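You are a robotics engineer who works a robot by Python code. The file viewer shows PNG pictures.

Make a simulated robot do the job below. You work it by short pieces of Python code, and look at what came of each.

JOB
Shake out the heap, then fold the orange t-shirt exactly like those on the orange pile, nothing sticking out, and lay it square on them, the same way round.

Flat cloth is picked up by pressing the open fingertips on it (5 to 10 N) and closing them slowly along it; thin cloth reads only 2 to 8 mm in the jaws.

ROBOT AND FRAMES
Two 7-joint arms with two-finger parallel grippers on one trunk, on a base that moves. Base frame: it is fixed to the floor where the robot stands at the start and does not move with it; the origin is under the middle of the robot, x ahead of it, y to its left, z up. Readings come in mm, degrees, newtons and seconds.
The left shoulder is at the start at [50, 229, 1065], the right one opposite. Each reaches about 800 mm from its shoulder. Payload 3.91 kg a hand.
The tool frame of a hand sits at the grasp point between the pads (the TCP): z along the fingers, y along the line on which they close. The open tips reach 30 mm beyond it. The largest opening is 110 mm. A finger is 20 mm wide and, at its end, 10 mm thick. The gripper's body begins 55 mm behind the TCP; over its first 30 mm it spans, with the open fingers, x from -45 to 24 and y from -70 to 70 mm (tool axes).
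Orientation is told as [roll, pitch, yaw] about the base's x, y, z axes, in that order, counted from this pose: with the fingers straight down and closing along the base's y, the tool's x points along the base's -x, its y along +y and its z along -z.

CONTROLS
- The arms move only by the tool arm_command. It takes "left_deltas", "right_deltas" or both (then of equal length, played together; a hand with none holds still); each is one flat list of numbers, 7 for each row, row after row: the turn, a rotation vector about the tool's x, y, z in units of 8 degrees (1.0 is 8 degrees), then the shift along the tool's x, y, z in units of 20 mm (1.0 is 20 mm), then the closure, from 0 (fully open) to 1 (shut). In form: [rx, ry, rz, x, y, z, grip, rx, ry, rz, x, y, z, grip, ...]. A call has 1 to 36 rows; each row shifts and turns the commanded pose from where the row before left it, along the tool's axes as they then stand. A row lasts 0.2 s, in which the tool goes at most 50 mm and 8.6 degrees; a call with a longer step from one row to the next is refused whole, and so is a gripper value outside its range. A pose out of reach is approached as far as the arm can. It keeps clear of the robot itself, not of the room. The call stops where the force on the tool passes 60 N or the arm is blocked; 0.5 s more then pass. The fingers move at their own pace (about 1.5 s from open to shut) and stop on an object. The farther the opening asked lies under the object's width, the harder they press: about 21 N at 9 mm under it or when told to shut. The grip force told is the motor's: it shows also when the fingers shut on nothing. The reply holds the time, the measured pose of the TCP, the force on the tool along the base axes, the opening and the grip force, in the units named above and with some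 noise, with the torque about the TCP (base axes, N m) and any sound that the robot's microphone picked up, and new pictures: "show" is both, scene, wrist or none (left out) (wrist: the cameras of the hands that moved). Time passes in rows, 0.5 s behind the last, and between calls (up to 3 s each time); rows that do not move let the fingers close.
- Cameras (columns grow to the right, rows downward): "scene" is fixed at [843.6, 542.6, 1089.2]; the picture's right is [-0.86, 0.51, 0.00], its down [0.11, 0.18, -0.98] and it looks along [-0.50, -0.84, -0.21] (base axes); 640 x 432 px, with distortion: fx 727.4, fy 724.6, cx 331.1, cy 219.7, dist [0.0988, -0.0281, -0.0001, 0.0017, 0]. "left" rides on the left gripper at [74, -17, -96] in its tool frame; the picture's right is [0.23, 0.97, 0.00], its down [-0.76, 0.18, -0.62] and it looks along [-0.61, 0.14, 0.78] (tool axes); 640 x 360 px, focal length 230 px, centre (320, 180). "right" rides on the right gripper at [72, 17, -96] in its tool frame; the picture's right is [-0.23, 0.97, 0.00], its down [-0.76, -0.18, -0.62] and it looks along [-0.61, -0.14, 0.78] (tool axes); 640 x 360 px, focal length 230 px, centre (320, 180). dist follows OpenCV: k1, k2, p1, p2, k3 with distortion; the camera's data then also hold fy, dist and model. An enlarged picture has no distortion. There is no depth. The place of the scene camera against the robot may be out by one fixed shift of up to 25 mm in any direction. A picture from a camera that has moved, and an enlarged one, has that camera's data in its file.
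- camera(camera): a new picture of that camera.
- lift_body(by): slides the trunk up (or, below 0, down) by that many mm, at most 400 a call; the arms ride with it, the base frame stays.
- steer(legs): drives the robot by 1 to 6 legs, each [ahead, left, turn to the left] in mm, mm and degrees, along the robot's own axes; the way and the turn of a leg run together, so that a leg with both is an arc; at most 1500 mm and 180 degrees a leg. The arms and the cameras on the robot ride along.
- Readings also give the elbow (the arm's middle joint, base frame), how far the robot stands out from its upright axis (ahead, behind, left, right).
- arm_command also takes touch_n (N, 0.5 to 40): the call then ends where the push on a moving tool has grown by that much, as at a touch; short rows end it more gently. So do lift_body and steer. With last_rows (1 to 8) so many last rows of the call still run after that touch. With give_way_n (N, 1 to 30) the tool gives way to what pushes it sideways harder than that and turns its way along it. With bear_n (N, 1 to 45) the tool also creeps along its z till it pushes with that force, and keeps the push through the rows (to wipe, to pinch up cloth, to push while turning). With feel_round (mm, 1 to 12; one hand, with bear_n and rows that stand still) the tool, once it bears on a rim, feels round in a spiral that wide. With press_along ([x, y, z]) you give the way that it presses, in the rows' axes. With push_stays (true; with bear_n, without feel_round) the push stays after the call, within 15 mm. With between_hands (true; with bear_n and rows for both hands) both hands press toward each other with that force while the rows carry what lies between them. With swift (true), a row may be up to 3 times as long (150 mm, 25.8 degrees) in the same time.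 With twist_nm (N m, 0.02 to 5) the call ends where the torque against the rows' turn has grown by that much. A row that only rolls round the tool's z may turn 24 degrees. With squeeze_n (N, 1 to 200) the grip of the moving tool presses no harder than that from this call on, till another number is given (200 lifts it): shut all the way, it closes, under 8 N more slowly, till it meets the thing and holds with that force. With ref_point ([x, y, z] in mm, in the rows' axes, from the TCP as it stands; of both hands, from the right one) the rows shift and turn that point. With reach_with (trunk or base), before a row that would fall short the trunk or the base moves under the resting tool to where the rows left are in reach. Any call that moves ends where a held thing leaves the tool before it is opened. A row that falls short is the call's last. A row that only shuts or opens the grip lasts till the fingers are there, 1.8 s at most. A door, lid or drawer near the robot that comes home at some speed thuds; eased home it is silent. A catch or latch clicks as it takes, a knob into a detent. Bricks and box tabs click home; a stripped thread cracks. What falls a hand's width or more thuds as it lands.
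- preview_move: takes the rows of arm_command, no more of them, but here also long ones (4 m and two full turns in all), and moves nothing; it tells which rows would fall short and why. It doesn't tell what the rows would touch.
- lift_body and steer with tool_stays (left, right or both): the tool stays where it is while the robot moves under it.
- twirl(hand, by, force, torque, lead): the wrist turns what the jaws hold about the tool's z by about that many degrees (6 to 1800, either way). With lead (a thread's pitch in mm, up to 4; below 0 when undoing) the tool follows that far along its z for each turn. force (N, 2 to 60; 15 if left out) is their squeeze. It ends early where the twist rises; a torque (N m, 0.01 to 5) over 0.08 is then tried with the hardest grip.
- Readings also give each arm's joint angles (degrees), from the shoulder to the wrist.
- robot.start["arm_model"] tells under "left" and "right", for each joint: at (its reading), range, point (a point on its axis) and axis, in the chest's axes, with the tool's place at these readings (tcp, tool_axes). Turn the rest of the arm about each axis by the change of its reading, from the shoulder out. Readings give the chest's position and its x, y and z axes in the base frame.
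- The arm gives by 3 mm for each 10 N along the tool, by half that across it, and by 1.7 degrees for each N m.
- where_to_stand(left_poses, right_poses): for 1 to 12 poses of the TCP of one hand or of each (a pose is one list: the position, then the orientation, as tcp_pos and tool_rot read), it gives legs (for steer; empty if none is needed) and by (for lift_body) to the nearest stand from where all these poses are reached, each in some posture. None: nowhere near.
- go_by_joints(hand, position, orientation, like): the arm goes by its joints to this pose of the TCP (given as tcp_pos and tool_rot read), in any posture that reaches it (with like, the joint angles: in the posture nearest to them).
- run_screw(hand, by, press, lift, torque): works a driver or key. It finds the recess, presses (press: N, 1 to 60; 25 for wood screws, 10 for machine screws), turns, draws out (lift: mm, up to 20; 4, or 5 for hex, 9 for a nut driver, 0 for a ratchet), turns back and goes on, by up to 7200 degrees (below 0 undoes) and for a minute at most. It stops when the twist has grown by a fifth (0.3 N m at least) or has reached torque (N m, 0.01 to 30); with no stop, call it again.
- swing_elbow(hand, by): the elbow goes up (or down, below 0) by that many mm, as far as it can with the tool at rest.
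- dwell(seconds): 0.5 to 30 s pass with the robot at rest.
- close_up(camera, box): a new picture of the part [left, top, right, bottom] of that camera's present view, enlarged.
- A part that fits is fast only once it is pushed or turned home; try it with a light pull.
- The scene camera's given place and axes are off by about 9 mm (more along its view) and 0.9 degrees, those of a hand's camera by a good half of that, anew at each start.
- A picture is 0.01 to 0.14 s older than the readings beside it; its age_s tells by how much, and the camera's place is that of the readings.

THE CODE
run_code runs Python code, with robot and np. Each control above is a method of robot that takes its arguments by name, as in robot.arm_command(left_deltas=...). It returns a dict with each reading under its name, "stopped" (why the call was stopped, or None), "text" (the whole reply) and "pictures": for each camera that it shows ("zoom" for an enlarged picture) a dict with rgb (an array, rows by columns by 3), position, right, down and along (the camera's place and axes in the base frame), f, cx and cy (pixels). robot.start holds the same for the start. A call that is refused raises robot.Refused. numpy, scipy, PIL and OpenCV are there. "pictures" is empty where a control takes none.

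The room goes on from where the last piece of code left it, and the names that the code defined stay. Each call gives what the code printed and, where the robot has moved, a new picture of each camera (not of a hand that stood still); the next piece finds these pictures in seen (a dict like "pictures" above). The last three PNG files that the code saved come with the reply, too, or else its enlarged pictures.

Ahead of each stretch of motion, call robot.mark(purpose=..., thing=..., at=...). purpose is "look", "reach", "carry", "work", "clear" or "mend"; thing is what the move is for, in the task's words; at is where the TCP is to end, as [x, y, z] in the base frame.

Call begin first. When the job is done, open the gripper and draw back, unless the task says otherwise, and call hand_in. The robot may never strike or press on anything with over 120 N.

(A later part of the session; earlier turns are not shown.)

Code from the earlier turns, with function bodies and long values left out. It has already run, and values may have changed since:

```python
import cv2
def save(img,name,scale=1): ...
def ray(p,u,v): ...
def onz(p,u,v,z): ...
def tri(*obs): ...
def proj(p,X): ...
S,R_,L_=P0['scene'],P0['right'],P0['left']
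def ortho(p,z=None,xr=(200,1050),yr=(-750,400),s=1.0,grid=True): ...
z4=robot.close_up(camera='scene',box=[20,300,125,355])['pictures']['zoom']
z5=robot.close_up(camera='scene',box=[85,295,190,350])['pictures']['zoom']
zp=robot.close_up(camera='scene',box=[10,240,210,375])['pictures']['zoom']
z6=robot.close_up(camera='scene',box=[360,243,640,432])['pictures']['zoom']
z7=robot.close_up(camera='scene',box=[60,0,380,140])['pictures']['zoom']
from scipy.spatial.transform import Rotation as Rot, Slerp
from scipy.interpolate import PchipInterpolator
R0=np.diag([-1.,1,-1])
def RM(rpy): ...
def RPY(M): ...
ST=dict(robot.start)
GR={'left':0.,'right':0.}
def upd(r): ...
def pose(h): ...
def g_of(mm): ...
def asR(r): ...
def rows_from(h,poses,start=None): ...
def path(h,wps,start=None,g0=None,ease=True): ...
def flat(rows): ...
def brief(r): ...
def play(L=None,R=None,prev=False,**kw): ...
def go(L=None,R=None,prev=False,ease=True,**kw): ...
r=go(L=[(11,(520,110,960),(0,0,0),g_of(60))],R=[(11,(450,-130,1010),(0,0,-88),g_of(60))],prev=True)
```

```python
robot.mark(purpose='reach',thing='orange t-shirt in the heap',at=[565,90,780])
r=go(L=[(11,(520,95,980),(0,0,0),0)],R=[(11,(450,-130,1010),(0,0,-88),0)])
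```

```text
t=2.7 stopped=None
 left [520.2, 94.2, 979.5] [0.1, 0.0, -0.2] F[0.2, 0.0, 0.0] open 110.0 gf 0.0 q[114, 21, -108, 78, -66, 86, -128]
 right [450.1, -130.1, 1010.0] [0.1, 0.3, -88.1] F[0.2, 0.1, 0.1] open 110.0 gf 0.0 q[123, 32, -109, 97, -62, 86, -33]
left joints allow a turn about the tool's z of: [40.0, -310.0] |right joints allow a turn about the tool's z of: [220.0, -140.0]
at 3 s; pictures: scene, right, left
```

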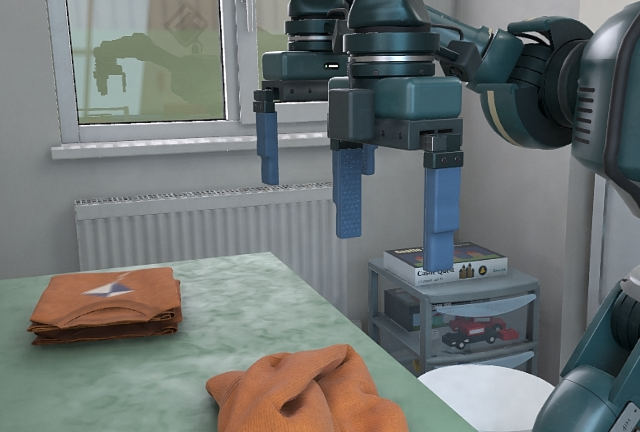

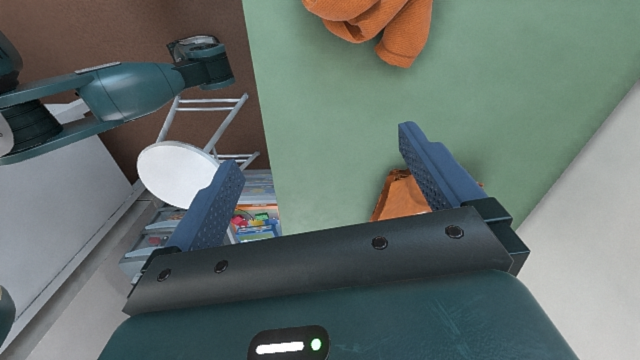

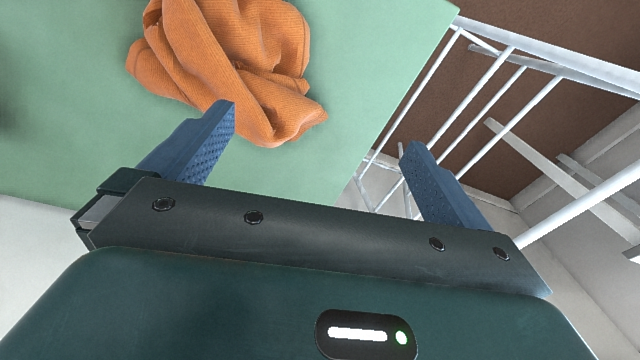

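```python
V1=dict(seen)
z1=robot.close_up(camera='left',box=[100,0,367,150])['pictures']['zoom']; save(z1['rgb'],'a.png',2)
z2=robot.close_up(camera='right',box=[0,0,320,215])['pictures']['zoom']; save(z2['rgb'],'b.png',1.6)
z3=robot.close_up(camera='right',box=[295,0,445,84])['pictures']['zoom']; save(z3['rgb'],'c.png',1.6)
R1=V1['right'];L1=V1['left']
for n,(u,v) in dict(toe=(234,80),stoolleg1=(247,96),stoolleg2=(181,93),stoolleg3=(258,155)).items(): print(n,onz(R1,u,v,0).round())
print('stool',[onz(R1,u,v,450).round() for u,v in ((137,160),(170,141),(218,170))])
print('table corner NL',tri((R_,563,81),(L1,459,11)))
print('collar corner',tri((L_,280,75),(L1,328,114)))
```

```text
toe [  25. -268.    0.]
stoolleg1 [  55. -348.    0.]
stoolleg2 [-244. -274.    0.]
stoolleg3 [ -11. -669.    0.]
stool [array([-227., -360.,  450.]), array([ -74., -316.,  450.]), array([  23., -452.,  450.])]
table corner NL (array([428.5, 218.3, 767.6]), [8.9, 8.9])
collar corner (array([563.7, 115.9, 777.6]), [0.8, 0.8])
at 3 s; pictures: a.png, b.png, c.png
```

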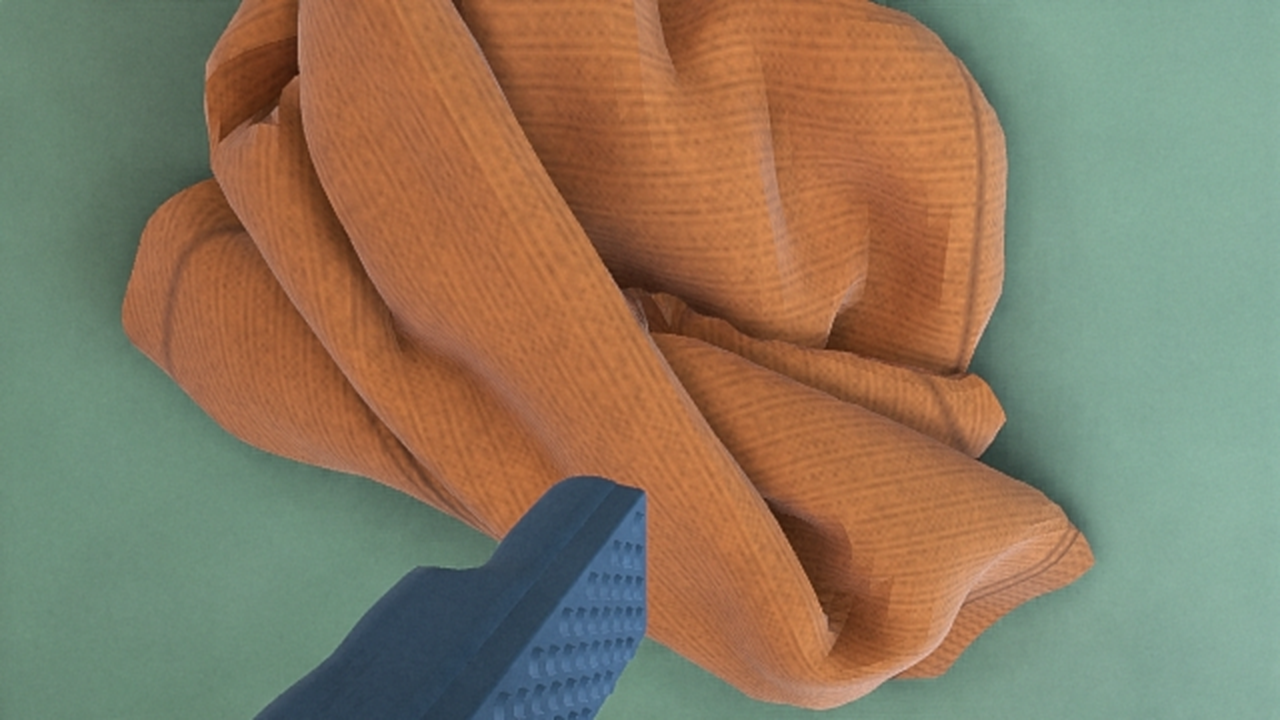

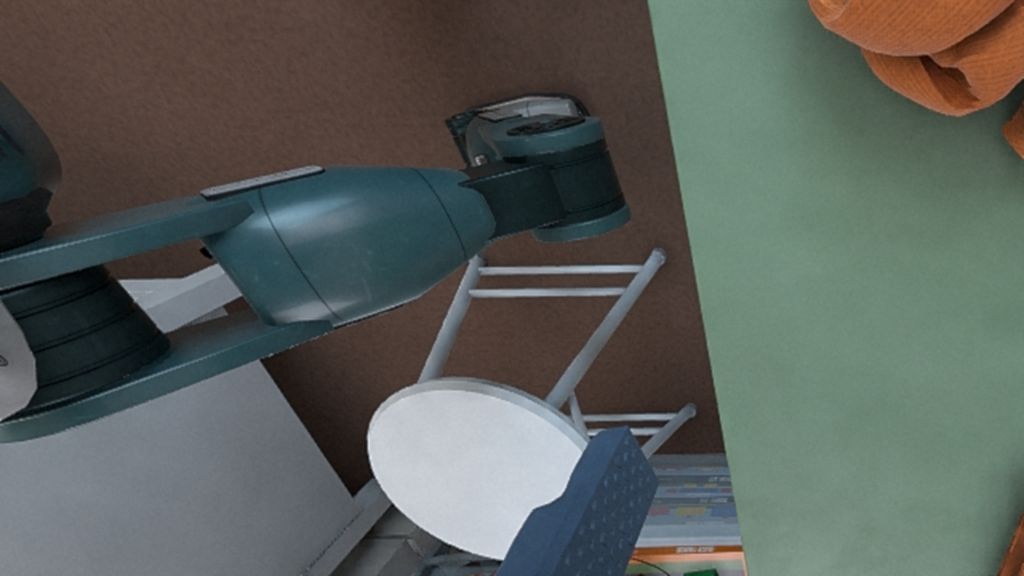

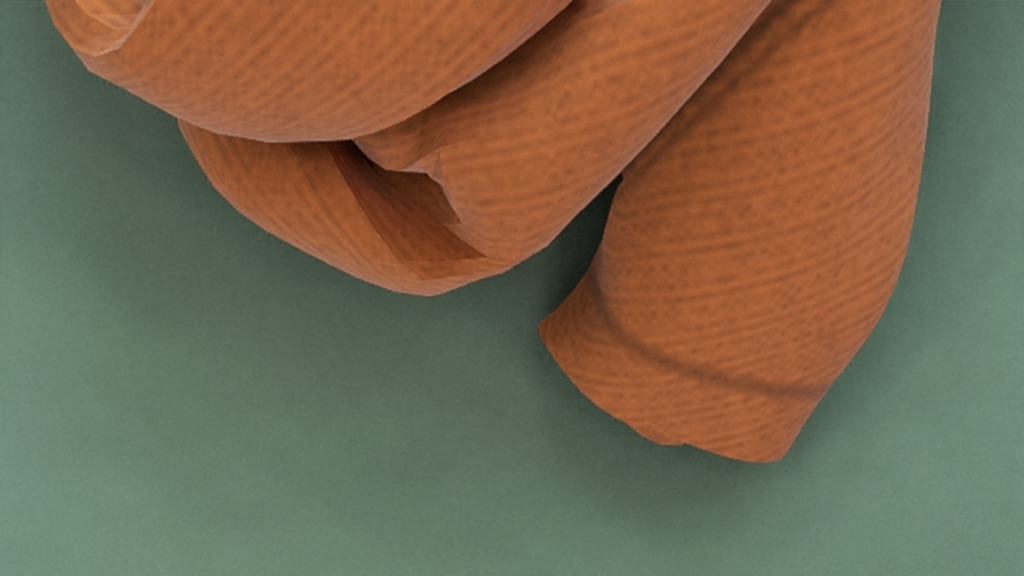

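```python
for n,(u,v) in dict(far=(918,180),mid=(770,200),near=(615,200),cuffA=(785,458),cuffB=(540,328),far0=(938,10)).items(): print(n,onz(z3,u/1.6,v/1.6,760).round())
for n,(u,v) in dict(corner=(1093,560),band=(1070,520),g=(1000,520),g2=(950,500),bnd=(980,460),cuffA=(1003,415),cuffA2=(965,375),sB1=(125,320),sB2=(150,215),sBfar=(260,450),band2=(945,675)).items(): print(n,onz(z1,u/2,v/2,760).round())
print(tri((z3,785/1.6,458/1.6),(z1,125/2,325/2)))
print(tri((z3,430/1.6,295/1.6),(z1,206/2,70/2)))
o1=ortho(z1,z=762,xr=(430,700),yr=(-200,170),s=3); save(o1,'a.png')
o2=ortho(z3,z=762,xr=(430,700),yr=(-200,170),s=3); save(o2,'b.png')
```

```text
far [ 594. -111.  760.]
mid [ 568. -109.  760.]
near [ 540. -104.  760.]
cuffA [ 572. -155.  760.]
cuffB [ 525. -122.  760.]
far0 [595. -86. 760.]
corner [574. 120. 760.]
band [564. 110. 760.]
g [568.  90. 760.]
g2 [566.  75. 760.]
bnd [552.  81. 760.]
cuffA [539.  85. 760.]
cuffA2 [531.  73. 760.]
sB1 [ 567. -143.  760.]
sB2 [ 539. -130.  760.]
sBfar [ 595. -116.  760.]
band2 [622.  83. 760.]
(array([ 579.8, -162.5,  732.8]), [1.0, 1.0])
(array([ 505.5, -113.1,  754.3]), [0.2, 0.2])
at 3 s; pictures: a.png, b.png
```

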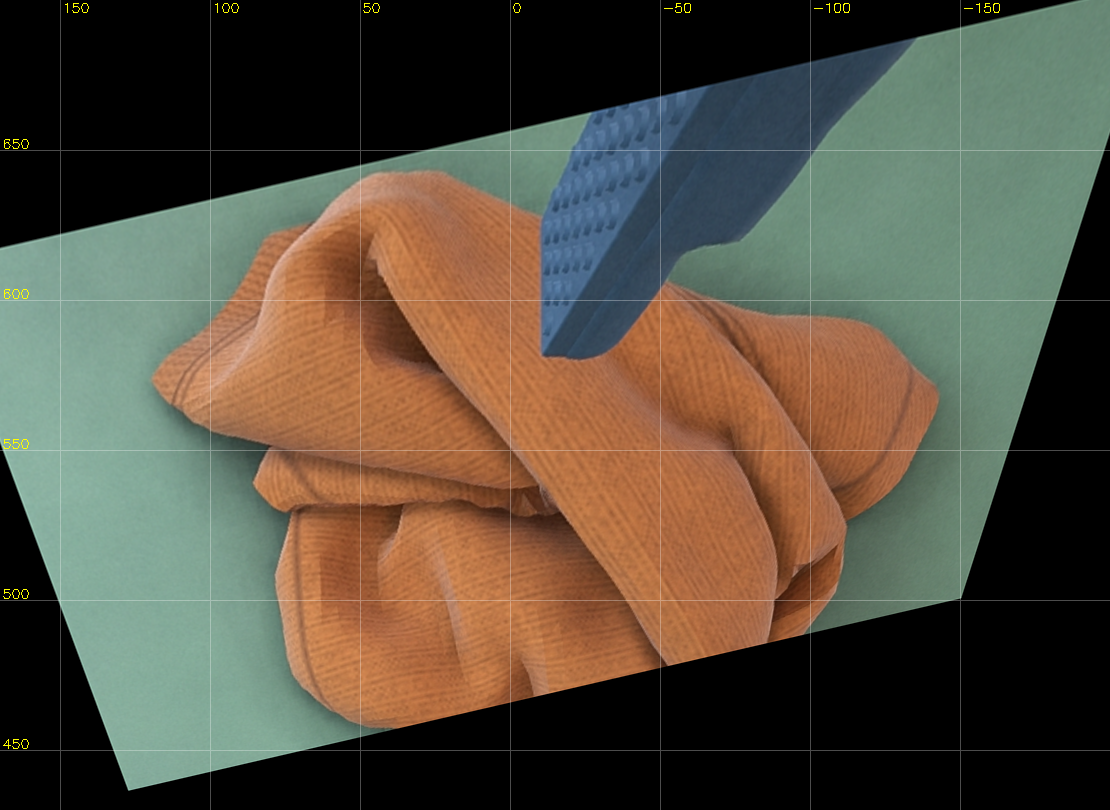

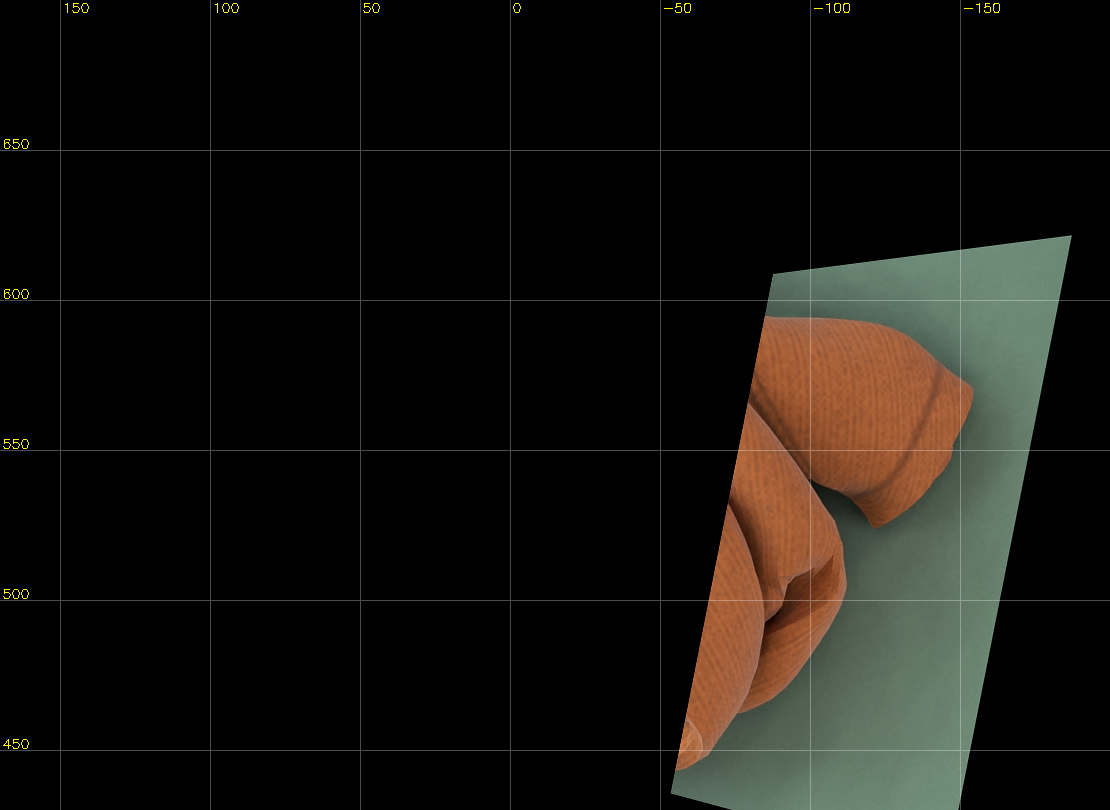

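```python
Lw=[(6,(569,97,880),(0,0,0),g_of(54)),(10,(570,97,800),(0,0,0),g_of(54))]
Rw=[(6,(585,-108,880),(0,0,-90),g_of(48)),(10,(588,-108,800),(0,0,-90),g_of(48))]
r=go(L=Lw,R=Rw,prev=True)
if r['every row is in reach']:
    robot.mark(purpose='reach',thing='orange t-shirt: shoulder and sleeve',at=[570,97,775])
    r=go(L=Lw,R=Rw)
```

```text
left_deltas 10 max step 26.4 0.0
right_deltas 10 max step 43.3 0.3
every row is in reach
at 3 s; pictures: scene
```

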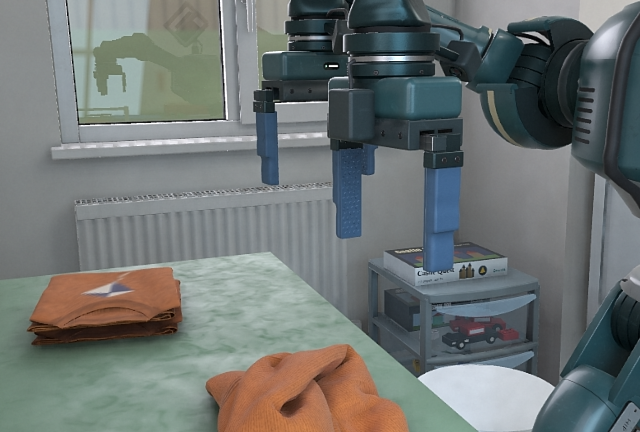

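```python
robot.mark(purpose='reach',thing='orange t-shirt: shoulder and sleeve',at=[570,97,775])
r=go(L=Lw,R=Rw)
```

```text
t=5.2 stopped=None
 left [569.7, 97.7, 800.6] [-0.1, 0.0, 0.0] F[0.2, -0.1, 0.7] open 53.7 gf 0.2 q[95, 14, -116, 63, -74, 71, -135]
 right [587.4, -109.0, 800.7] [-0.1, -0.2, -89.9] F[0.3, 0.0, 1.7] open 47.9 gf 0.0 q[94, 12, -116, 56, -72, 72, -50]
left joints allow a turn about the tool's z of: [30.0, -310.0] |right joints allow a turn about the tool's z of: [230.0, -120.0]
at 5 s; pictures: scene, right, left
```

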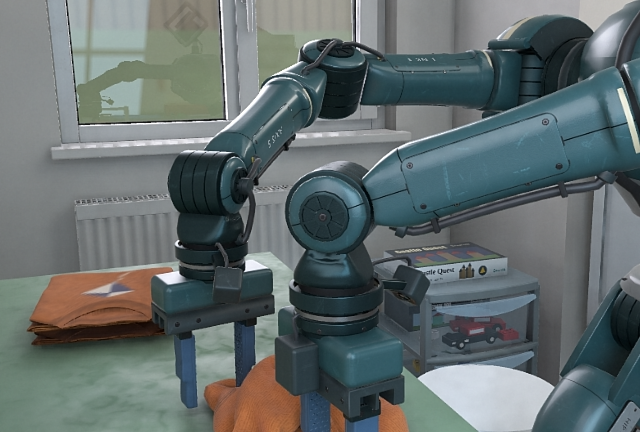

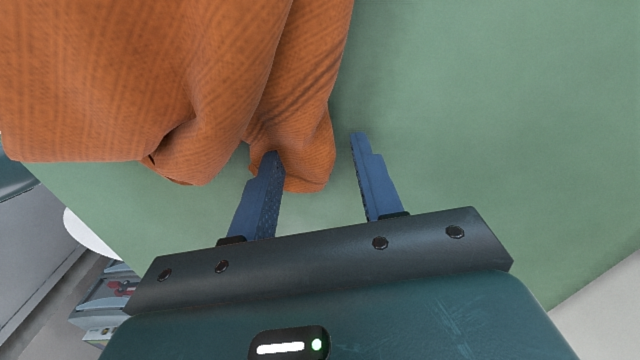

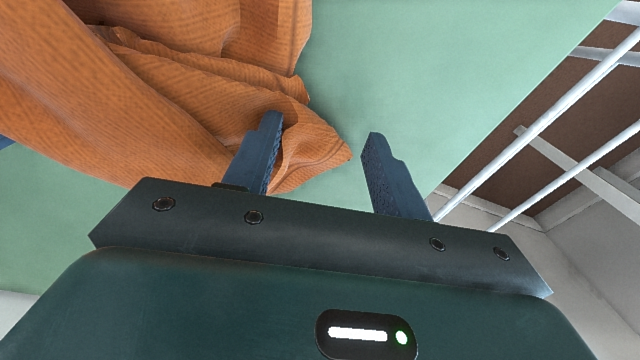

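```python
r=go(L=[(7,(570,97,768),(0,0,0),None)],R=[(7,(586,-108,768),(0,0,-90),None)],ease=False,touch_n=5)
```

```text
t=6.4 stopped=stopped in row 3 (right hand): the force on the tool changed by as much as was asked; the commanded pose now lies on the row's line, as far along as the tool got
 left [568.9, 97.5, 795.8] [-0.1, 0.0, 0.1] F[0.6, -0.2, 0.6] open 53.7 gf 0.0 q[95, 14, -116, 63, -74, 70, -135]
 right [586.9, -108.8, 799.7] [-0.2, -0.2, -89.8] F[0.3, -0.1, 3.0] open 47.9 gf 0.1 q[94, 12, -116, 56, -72, 72, -50]
left joints allow a turn about the tool's z of: [30.0, -310.0] |right joints allow a turn about the tool's z of: [230.0, -120.0] |stopped in row 3 (right hand): the force on the tool changed by as much as was asked; the commanded pose now lies on the row's line, as far along as the tool got
at 6 s; pictures: scene, left
```

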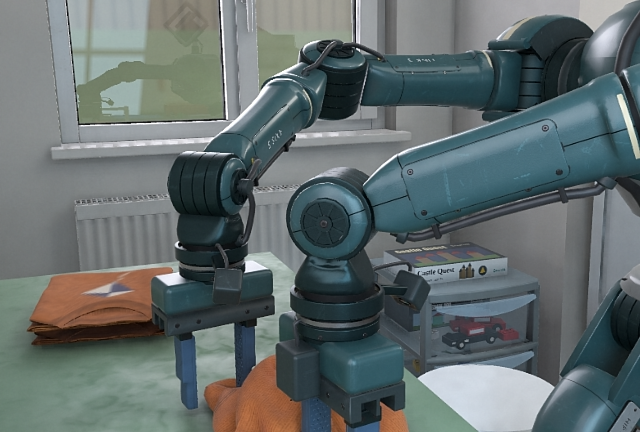

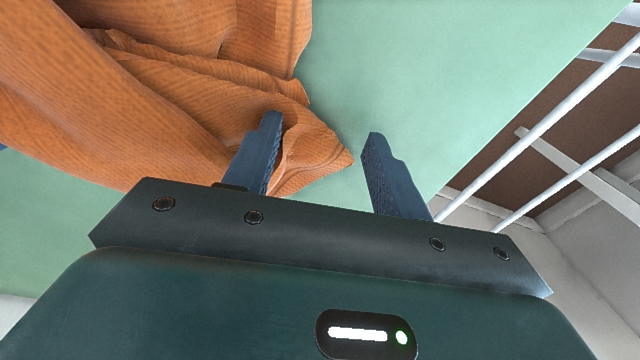

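```python
def pinch(hands,n_still=6,n_close=9,bear=7,**kw):
    a={}
    for h in hands:
        g0=GR[h]; gs=[g0]*n_still+list(np.linspace(g0,1,n_close+1)[1:])+[1,1]
        a[h+'_deltas']=flat([[0,0,0,0,0,0,g] for g in gs]); GR[h]=1.
    r=upd(robot.arm_command(**a,bear_n=bear,**kw)); brief(r); return r
r=pinch(['left','right'],n_still=8)
```

```text
t=16.5 stopped=None
 left [570.1, 96.2, 790.1] [-0.6, -0.2, 0.1] F[-0.2, -2.0, 7.0] open 8.3 gf 6.0 q[94, 14, -116, 62, -74, 70, -135]
 right [586.3, -108.7, 798.7] [0.0, 0.0, -90.0] F[-0.3, -0.6, 7.0] open 7.3 gf 4.3 q[94, 12, -116, 56, -72, 71, -50]
left joints allow a turn about the tool's z of: [30.0, -310.0] |right joints allow a turn about the tool's z of: [230.0, -120.0]
at 17 s; pictures: scene, right, left
```

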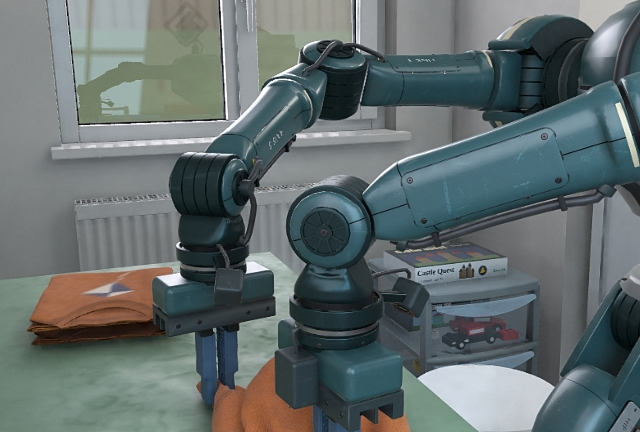

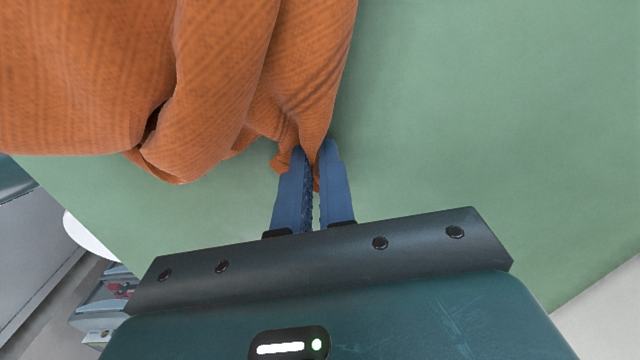

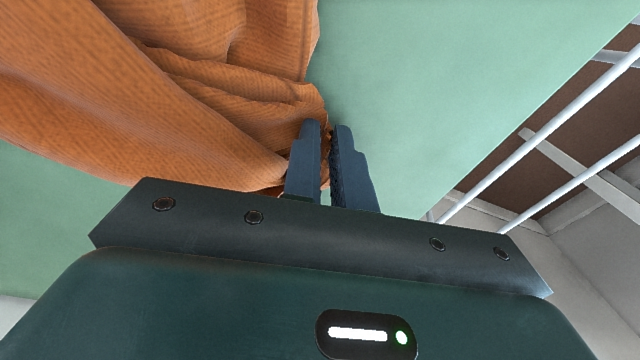

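```python
robot.mark(purpose='work',thing='orange t-shirt: lift out of the heap',at=[560,60,1000])
r=go(L=[(2,(570,96,792),None,1),(6,(568,92,850),(0,0,0),1),(12,(560,75,1000),(0,0,0),1)],R=[(2,(586,-109,800),None,1),(6,(583,-112,855),(0,0,-90),1),(12,(570,-130,1000),(0,0,-90),1)])
```

```text
t=19.4 stopped=None
 left [560.5, 74.5, 995.1] [0.5, 0.4, 0.3] F[0.3, 0.0, -0.8] open 7.0 gf 2.5 q[112, 12, -108, 60, -65, 91, -135]
 right [570.7, -129.8, 996.7] [0.0, -0.2, -89.6] F[0.2, 0.3, -0.1] open 6.0 gf 1.9 q[113, 18, -109, 62, -66, 91, -50]
left joints allow a turn about the tool's z of: [40.0, -320.0] |right joints allow a turn about the tool's z of: [230.0, -120.0]
at 20 s; pictures: scene, right, left
```

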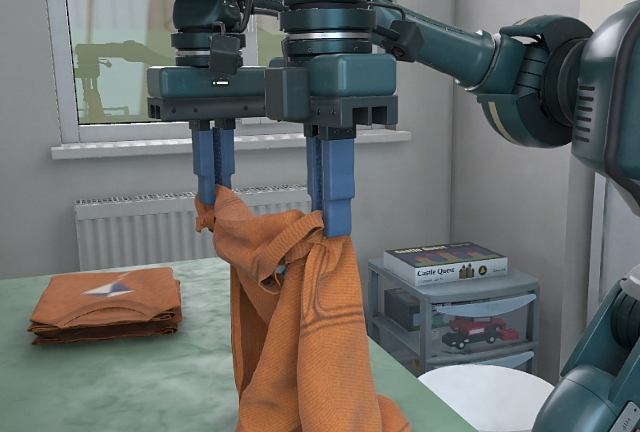

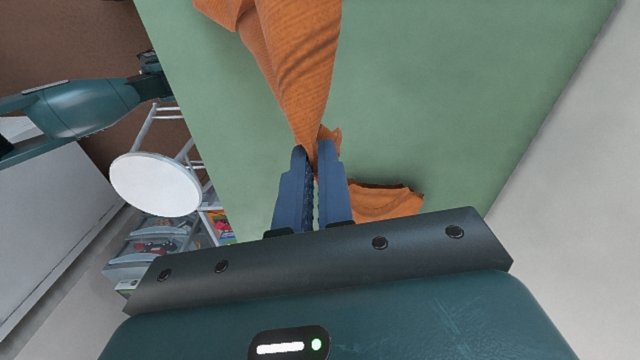

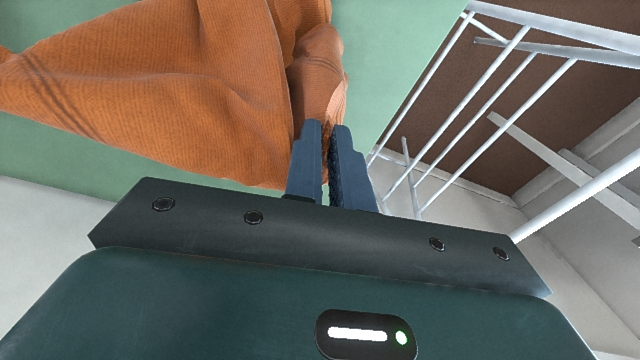

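```python
V2=dict(seen)
robot.mark(purpose='carry',thing='orange t-shirt: step up to the table with it',at=[560,75,995])
r=upd(robot.steer(legs=[[168,-38,-15]],tool_stays='both')); brief(r)
print(r['robot x, y, heading'],r['chest position'],r['left_elbow'],r['right_elbow'],r['stands out'])
```

```text
t=28.1 stopped=stopped in leg 1: the robot was blocked (base on something outside, right, 0.04 m up); the commanded pose is now the measured one
 left [560.9, 73.3, 995.2] [0.5, 0.2, 0.2] F[-0.1, -0.3, -0.3] open 7.0 gf 2.0 q[131, 58, -113, 123, -66, 90, -104]
 right [572.0, -130.1, 996.9] [-0.2, -0.3, -90.1] F[0.2, -0.1, -0.5] open 6.0 gf 2.3 q[119, 7, -103, 87, -60, 84, -29]
stops so far: 1 |stopped in leg 1: the robot was blocked (base on something outside, right, 0.04 m up); the commanded pose is now the measured one
[162.1, -57.7, -14.9] [160.6, -59.7, 1065.5] [467.9, 357.9, 1178.2] [409.9, -381.0, 1211.9] [480.0, 300.0, 550.0, 300.0]
at 28 s; pictures: scene
```

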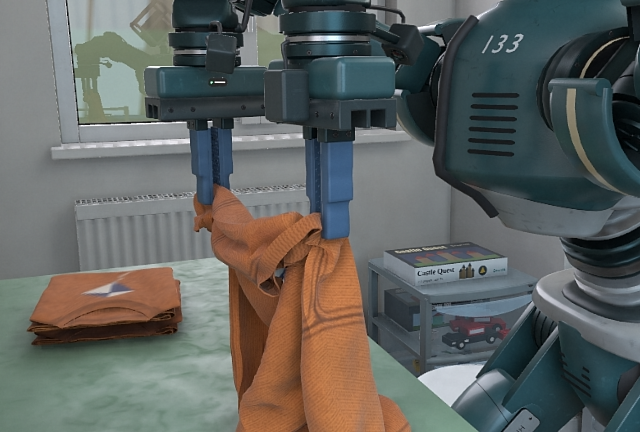

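```python
p=robot.camera(camera='right')['pictures']['right']
A=V2['right']['rgb'][60:260,60:280];B=p['rgb'][60:260,60:280]
save(np.hstack([A,B]),'a.png',3)
z=robot.close_up(camera='scene',box=[160,170,480,432])['pictures']['zoom']; save(z['rgb'],'b.png',1.6)
```

```text
at 28 s; pictures: a.png, b.png
```

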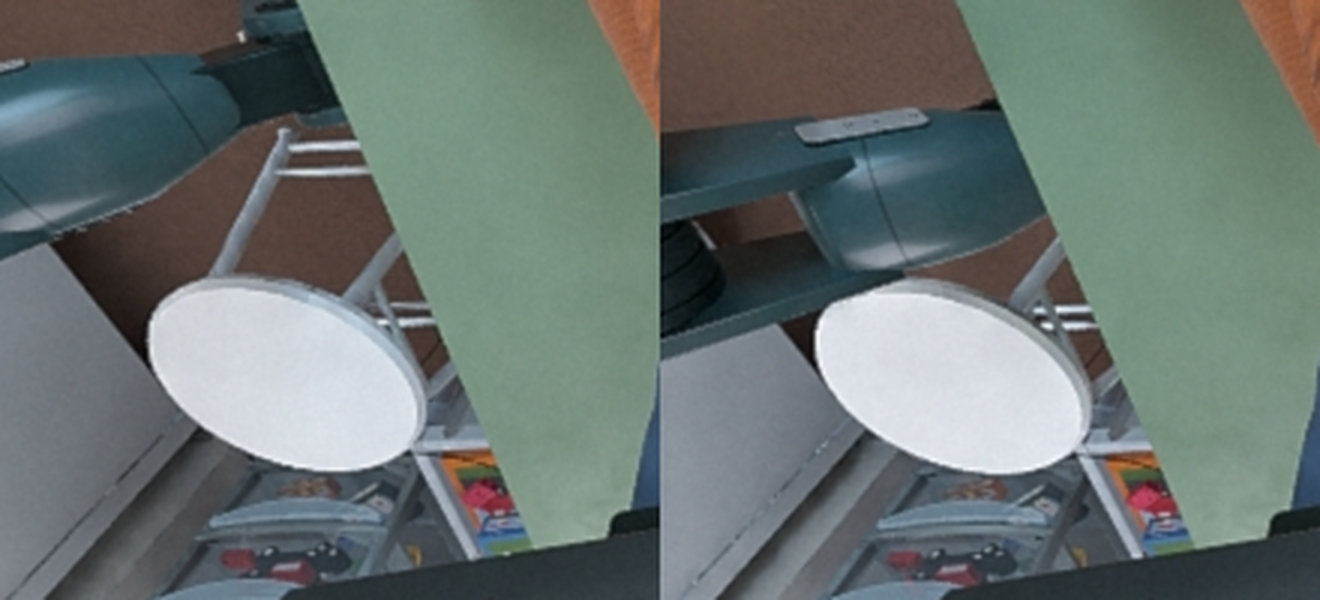

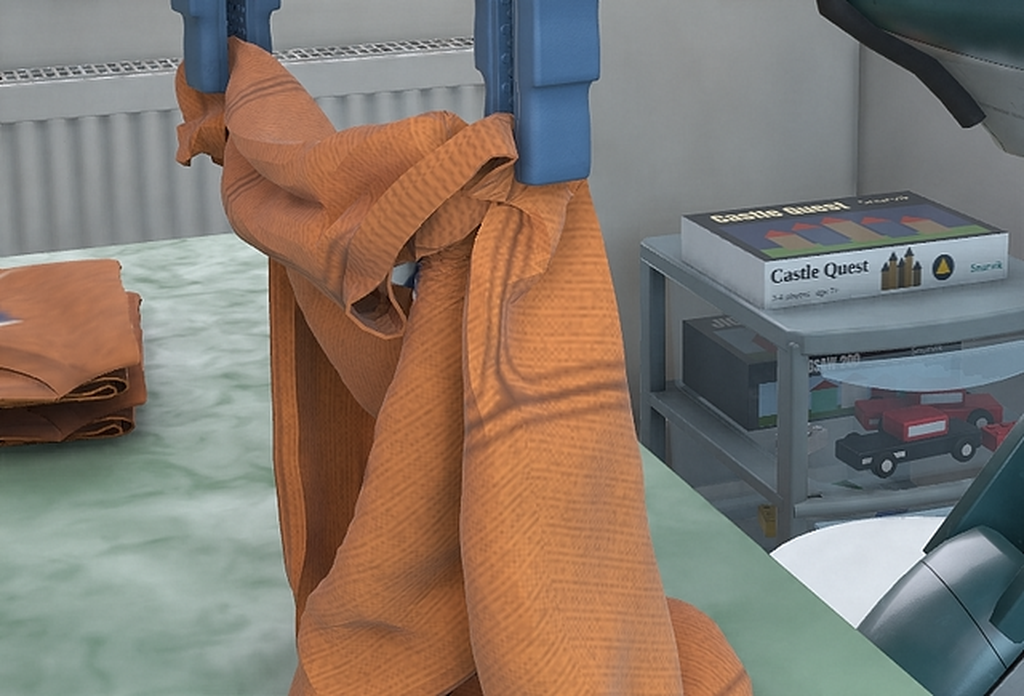

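```python
WO=np.array([162.,-58.,0]); WH=-16.
RW=Rot.from_euler('z',WH,degrees=True).as_matrix()
def W(a,b,z): return WO+RW@np.array([a,b,z],float)
def toW(P): return (RW.T@(np.asarray(P,float)-WO))
def WR(yaw,fwd=0,left=0):
    """tool yaw in the work frame; fingers lean ahead (fwd) and to the left by degrees"""
    lean=Rot.from_rotvec([left,-fwd,0],degrees=True).as_matrix()
    return RW@lean@Rot.from_euler('z',yaw,degrees=True).as_matrix()@R0
def wpose():
    for h in('left','right'):
        p,M=pose(h); print(h,toW(p).round(1),'z-axis',(RW.T@M[:,2]).round(2),'yaw',round(RPY(RW.T@M)[2],1))
wpose()
Lw=[(10,W(385,245,1250),WR(-8),1)]
Rw=[(10,W(318,40,1220),WR(-108),1)]
r=go(L=Lw,R=Rw,prev=True)
```

```text
left [347.3 236.2 995.2] z-axis [-0.01  0.01 -1.  ] yaw 16.2
right [414.   43.7 996.9] z-axis [-0.   -0.01 -1.  ] yaw -74.1
left_deltas 10 max step 38.1 2.4
right_deltas 10 max step 35.9 3.4
every row is in reach
at 28 s; pictures: scene
```

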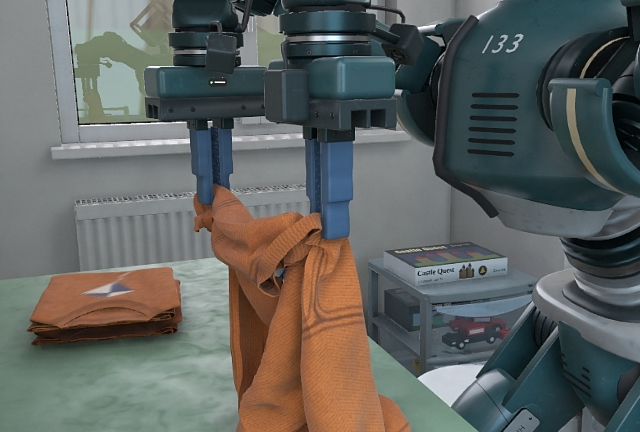

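```python
Lw=[(10,W(385,240,1250),WR(-8),1)]
Rw=[(10,W(320,44,1222),WR(-108),1)]
robot.mark(purpose='work',thing='orange t-shirt: lift and shake out',at=W(385,240,1250).tolist())
r=go(L=Lw,R=Rw)
```

```text
t=30.9 stopped=None
 left [597.8, 67.4, 1250.3] [-0.1, -0.1, -24.2] F[0.1, -0.1, -0.4] open 7.0 gf 2.1 q[154, 35, -117, 76, -44, 115, -150]
 right [481.4, -103.6, 1222.4] [-0.1, 0.0, -123.9] F[0.2, 0.0, -0.3] open 6.0 gf 2.3 q[144, 4, -93, 72, -37, 106, 3]
left joints allow a turn about the tool's z of: [20.0, -330.0] |right joints allow a turn about the tool's z of: [190.0, -180.0] |stops so far: 1
at 31 s; pictures: scene, right, left
```

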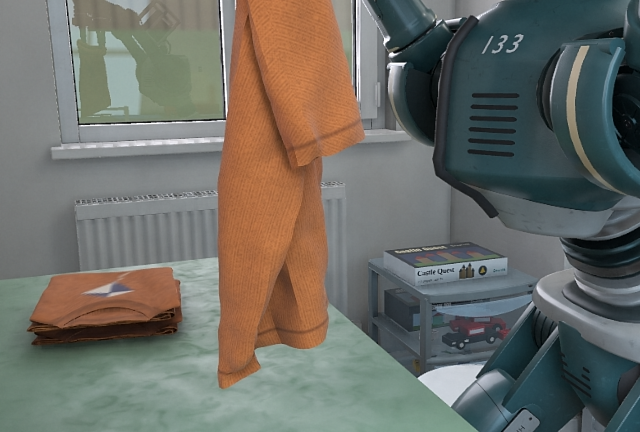

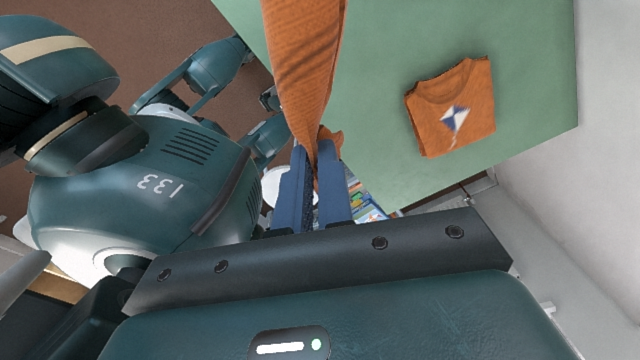

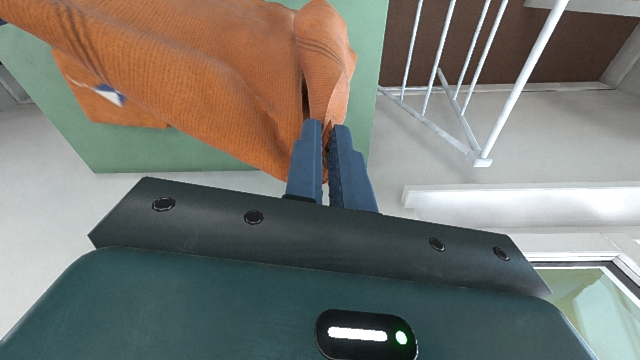

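```python
V3=dict(seen)
zp1=robot.close_up(camera='right',box=[350,45,563,165])['pictures']['zoom']
save(ortho(zp1,z=795,xr=(450,800),yr=(-620,-250),s=2.5),'a.png')
def shake_poses(a,b,z,yaw,seq): return [(W(a+da,b+db,z+dz),WR(yaw,fwd=f),1) for da,db,dz,f in seq]
seq=[(45,-15,70,15),(45,-15,70,15),(-20,7,-10,3),(-20,7,-10,3),(45,-15,75,15),(45,-15,75,15),(-20,7,-10,3),(-20,7,-10,3),(0,0,0,5),(0,0,0,5)]
Lp=shake_poses(385,240,1250,-8,seq);Rp=shake_poses(320,44,1222,-108,seq)
r=play(Lp,Rp,prev=True)
if 'every row is in reach' in r:
    r=play(Lp,Rp,swift=True)
```

```text
left_deltas 10 max step 109.2 14.9
right_deltas 10 max step 109.2 15.1
every row is in reach
t=35.7 stopped=None
 left [598.7, 65.8, 1249.6] [0.8, -5.0, -24.0] F[0.5, 0.1, -0.3] open 6.8 gf 2.7 q[155, 37, -116, 79, -47, 112, -149]
 right [481.8, -104.3, 1221.4] [4.8, 1.5, -123.8] F[-0.1, -0.1, -0.5] open 4.4 gf 20.9 q[146, 5, -93, 76, -41, 103, 4]
left joints allow a turn about the tool's z of: [20.0, -330.0] |right joints allow a turn about the tool's z of: [190.0, -180.0] |stops so far: 1
at 36 s; pictures: scene, right, left, a.png
```

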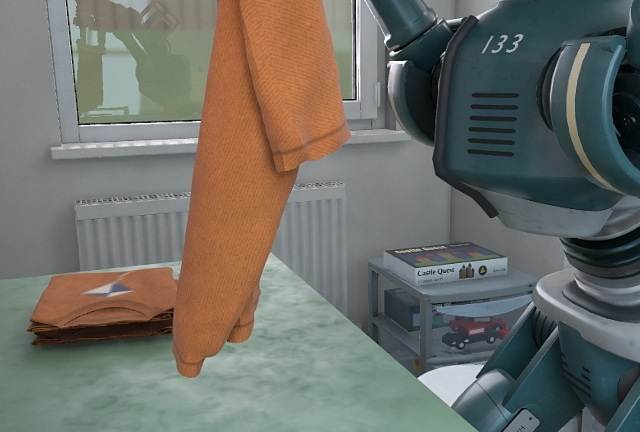

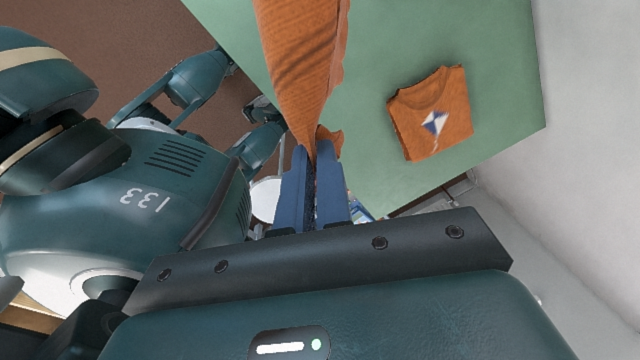

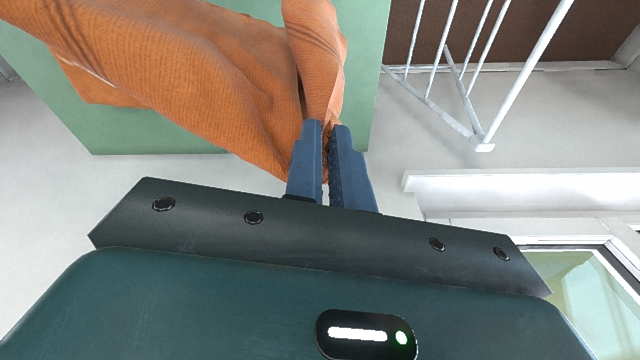

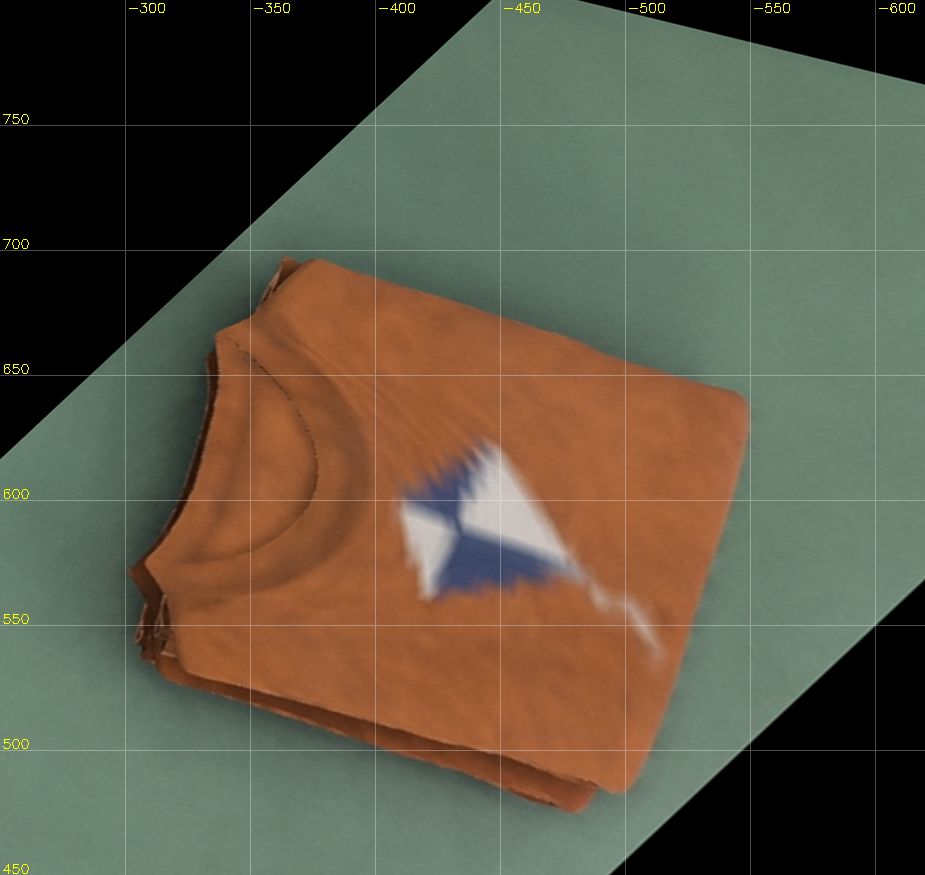

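```python
Lw=[(5,W(305,262,1215),WR(-8,0),1),(13,W(480,205,1015),WR(-8,5),1),(20,W(640,155,850),WR(-8,15),1),(23,W(665,147,812),WR(-8,18),1)]
Rw=[(5,W(243,66,1190),WR(-108,0),1),(13,W(415,9,995),WR(-108,0),1),(20,W(568,-39,845),WR(-108,5),1),(23,W(590,-46,812),WR(-108,5),1)]
r=go(L=Lw,R=Rw,prev=True)
if 'every row is in reach' in r:
    robot.mark(purpose='work',thing='orange t-shirt: lay it out',at=W(665,147,812).tolist())
    r=go(L=Lw,R=Rw)
```

```text
left_deltas 23 max step 42.7 1.4
right_deltas 23 max step 41.9 1.0
every row is in reach
t=44.4 stopped=None
 left [841.2, -99.1, 811.4] [2.6, -17.5, -24.3] F[-0.6, -0.1, 0.2] open 7.0 gf 3.1 q[95, 11, -123, 49, -75, 56, -153]
 right [716.4, -265.4, 812.7] [4.8, 1.6, -124.3] F[0.0, 0.2, 0.6] open 4.4 gf 21.2 q[98, 6, -121, 57, -70, 66, -24]
left joints allow a turn about the tool's z of: [20.0, -330.0] |right joints allow a turn about the tool's z of: [200.0, -150.0] |stops so far: 1
at 44 s; pictures: scene, right, left
```

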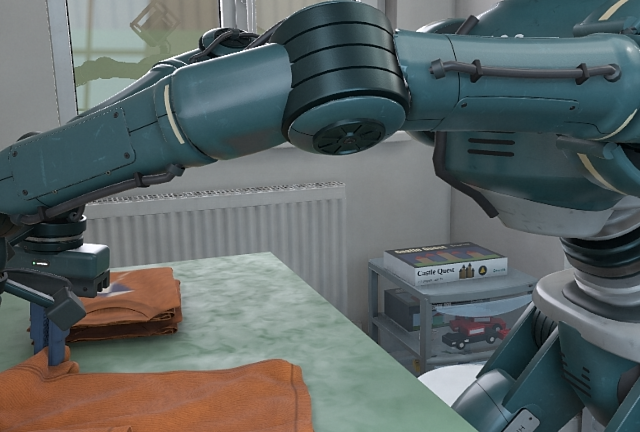

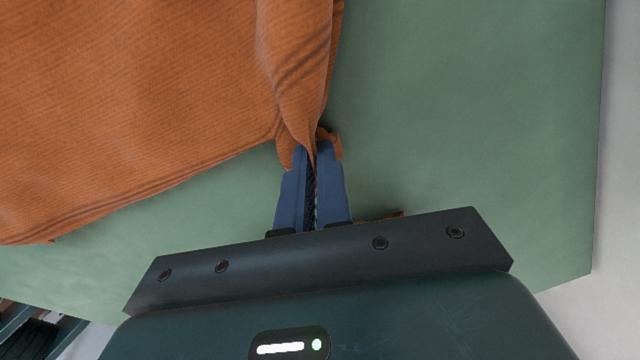

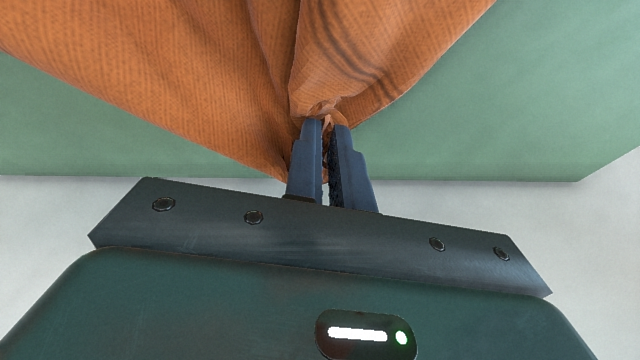

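```python
Lw=[(3,W(665,147,814),WR(-8,18),g_of(40)),(6,W(645,155,890),WR(-8,14),g_of(70)),(15,W(400,190,1080),WR(5,-10),0)]
Rw=[(3,W(590,-46,814),WR(-108,5),g_of(40)),(6,W(585,-48,890),WR(-108,5),g_of(55)),(15,W(560,-70,960),WR(-108,0),g_of(55))]
r=go(L=Lw,R=Rw,prev=True)
if 'every row is in reach' in r:
    robot.mark(purpose='clear',thing='orange t-shirt',at=W(400,190,1080).tolist())
    r=go(L=Lw,R=Rw)
```

```text
left_deltas 15 max step 47.0 3.0
right_deltas 15 max step 33.6 0.6
every row is in reach
t=47.9 stopped=None
 left [597.6, 15.3, 1079.4] [0.8, 9.8, -11.0] F[0.3, -0.4, -0.1] open 109.5 gf 0.1 q[138, 37, -118, 96, -46, 98, -126]
 right [680.4, -279.9, 959.5] [0.0, 0.2, -123.9] F[0.2, -0.1, 0.0] open 54.6 gf 0.1 q[113, 13, -116, 65, -61, 82, -26]
left joints allow a turn about the tool's z of: [50.0, -310.0] |right joints allow a turn about the tool's z of: [210.0, -150.0] |stops so far: 1
at 48 s; pictures: scene, right, left
```

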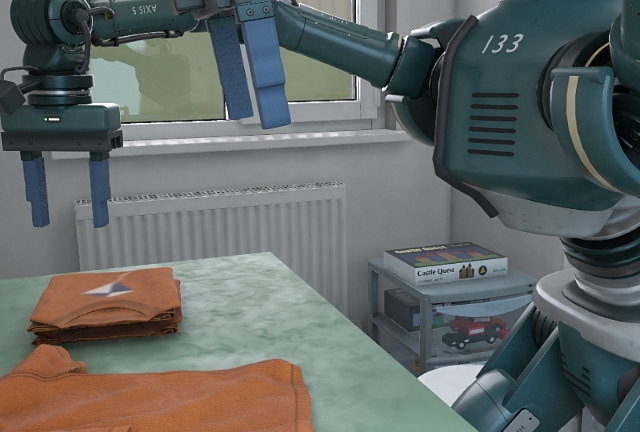

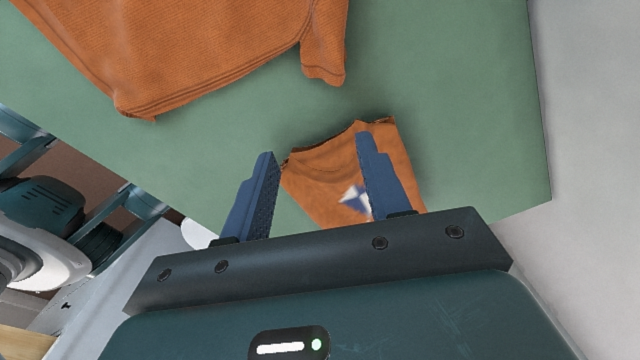

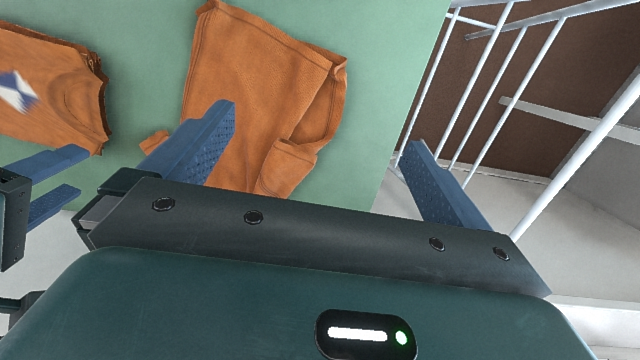

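```python
V4=dict(seen)
def orthoW(p,z=760,ar=(180,780),br=(-360,420),s=1.5,grid=True,st=50,raw=False):
    As=np.arange(ar[1],ar[0],-1/s); Bs=np.arange(br[1],br[0],-1/s)
    A,B=np.meshgrid(As,Bs,indexing='ij')
    Pw=np.stack([A,B,np.full_like(A,z)],-1)@RW.T+WO
    uv=proj(p,Pw).astype(np.float32)
    d=Pw-np.array(p['position']); zz=d@np.array(p['along']); uv[zz<=1]=-10
    if p.get('dist') is not None and np.any(np.array(p['dist'])!=0):
        rr=np.hypot(d@np.array(p['right']),d@np.array(p['down']))/np.maximum(zz,1e-3); uv[rr>0.8]=-10
    im=cv2.remap(np.ascontiguousarray(p['rgb']).astype(np.uint8),uv[...,0],uv[...,1],cv2.INTER_CUBIC)
    return gridW(im,ar,br,s,st) if grid else im
def gridW(im,ar,br,s,st=50):
    im=im.copy(); ov=im.copy()
    for x in range(int(np.ceil(ar[0]/st))*st,int(ar[1]),st):
        r=int(round((ar[1]-x)*s)); cv2.line(ov,(0,r),(im.shape[1],r),(255,255,255),1)
    for y in range(int(np.ceil(br[0]/st))*st,int(br[1]),st):
        cc=int(round((br[1]-y)*s)); cv2.line(ov,(cc,0),(cc,im.shape[0]),(255,255,255),1)
    im=cv2.addWeighted(im,0.75,ov,0.25,0)
    for x in range(int(np.ceil(ar[0]/st))*st,int(ar[1]),st): cv2.putText(im,str(x),(2,int(round((ar[1]-x)*s))-2),0,0.45,(255,255,0),1)
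    for y in range(int(np.ceil(br[0]/st))*st,int(br[1]),st): cv2.putText(im,str(y),(int(round((br[1]-y)*s))+2,12),0,0.45,(255,255,0),1)
    return im
def tiles(cam,boxes):
    return [robot.close_up(camera=cam,box=list(b))['pictures']['zoom'] for b in boxes]
def mosaic(ps,z=760,ar=(180,780),br=(-360,420),s=1.5,st=50):
    out=None
    for p in ps:
        im=orthoW(p,z,ar,br,s,grid=False)
        q=dict(p); q['rgb']=np.full_like(p['rgb'],255); m=orthoW(q,z,ar,br,s,grid=False)[...,0]>250
        m=cv2.erode(m.astype(np.uint8),np.ones((3,3),np.uint8))>0
        if out is None: out=np.zeros_like(im)
        out[m]=im[m]
    return gridW(out,ar,br,s,st)
tl=tiles('left',[(120,0,370,141),(120,80,370,221)])
tr=tiles('right',[(150,0,400,141)])
save(mosaic([V4['left']]+tl),'a.png'); save(mosaic([V4['right']]+tr),'b.png')
save(tl[1]['rgb'],'c.png',1.6)
print('hem corner',tri((V4['left'],213,1),(V4['right'],153,122)), tri((V4['scene'],303,367),(V4['right'],130,116)))
print('cuff',tri((V4['left'],139,146),(V4['right'],340,86)))
```

```text
hem corner (array([ 469. , -141.5,  736. ]), [9.0, 9.0]) (array([ 479.3, -130.6,  762.7]), [5.5, 5.5])
cuff (array([ 694.3, -297.9,  774.3]), [5.2, 5.2])
at 48 s; pictures: a.png, b.png, c.png
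```

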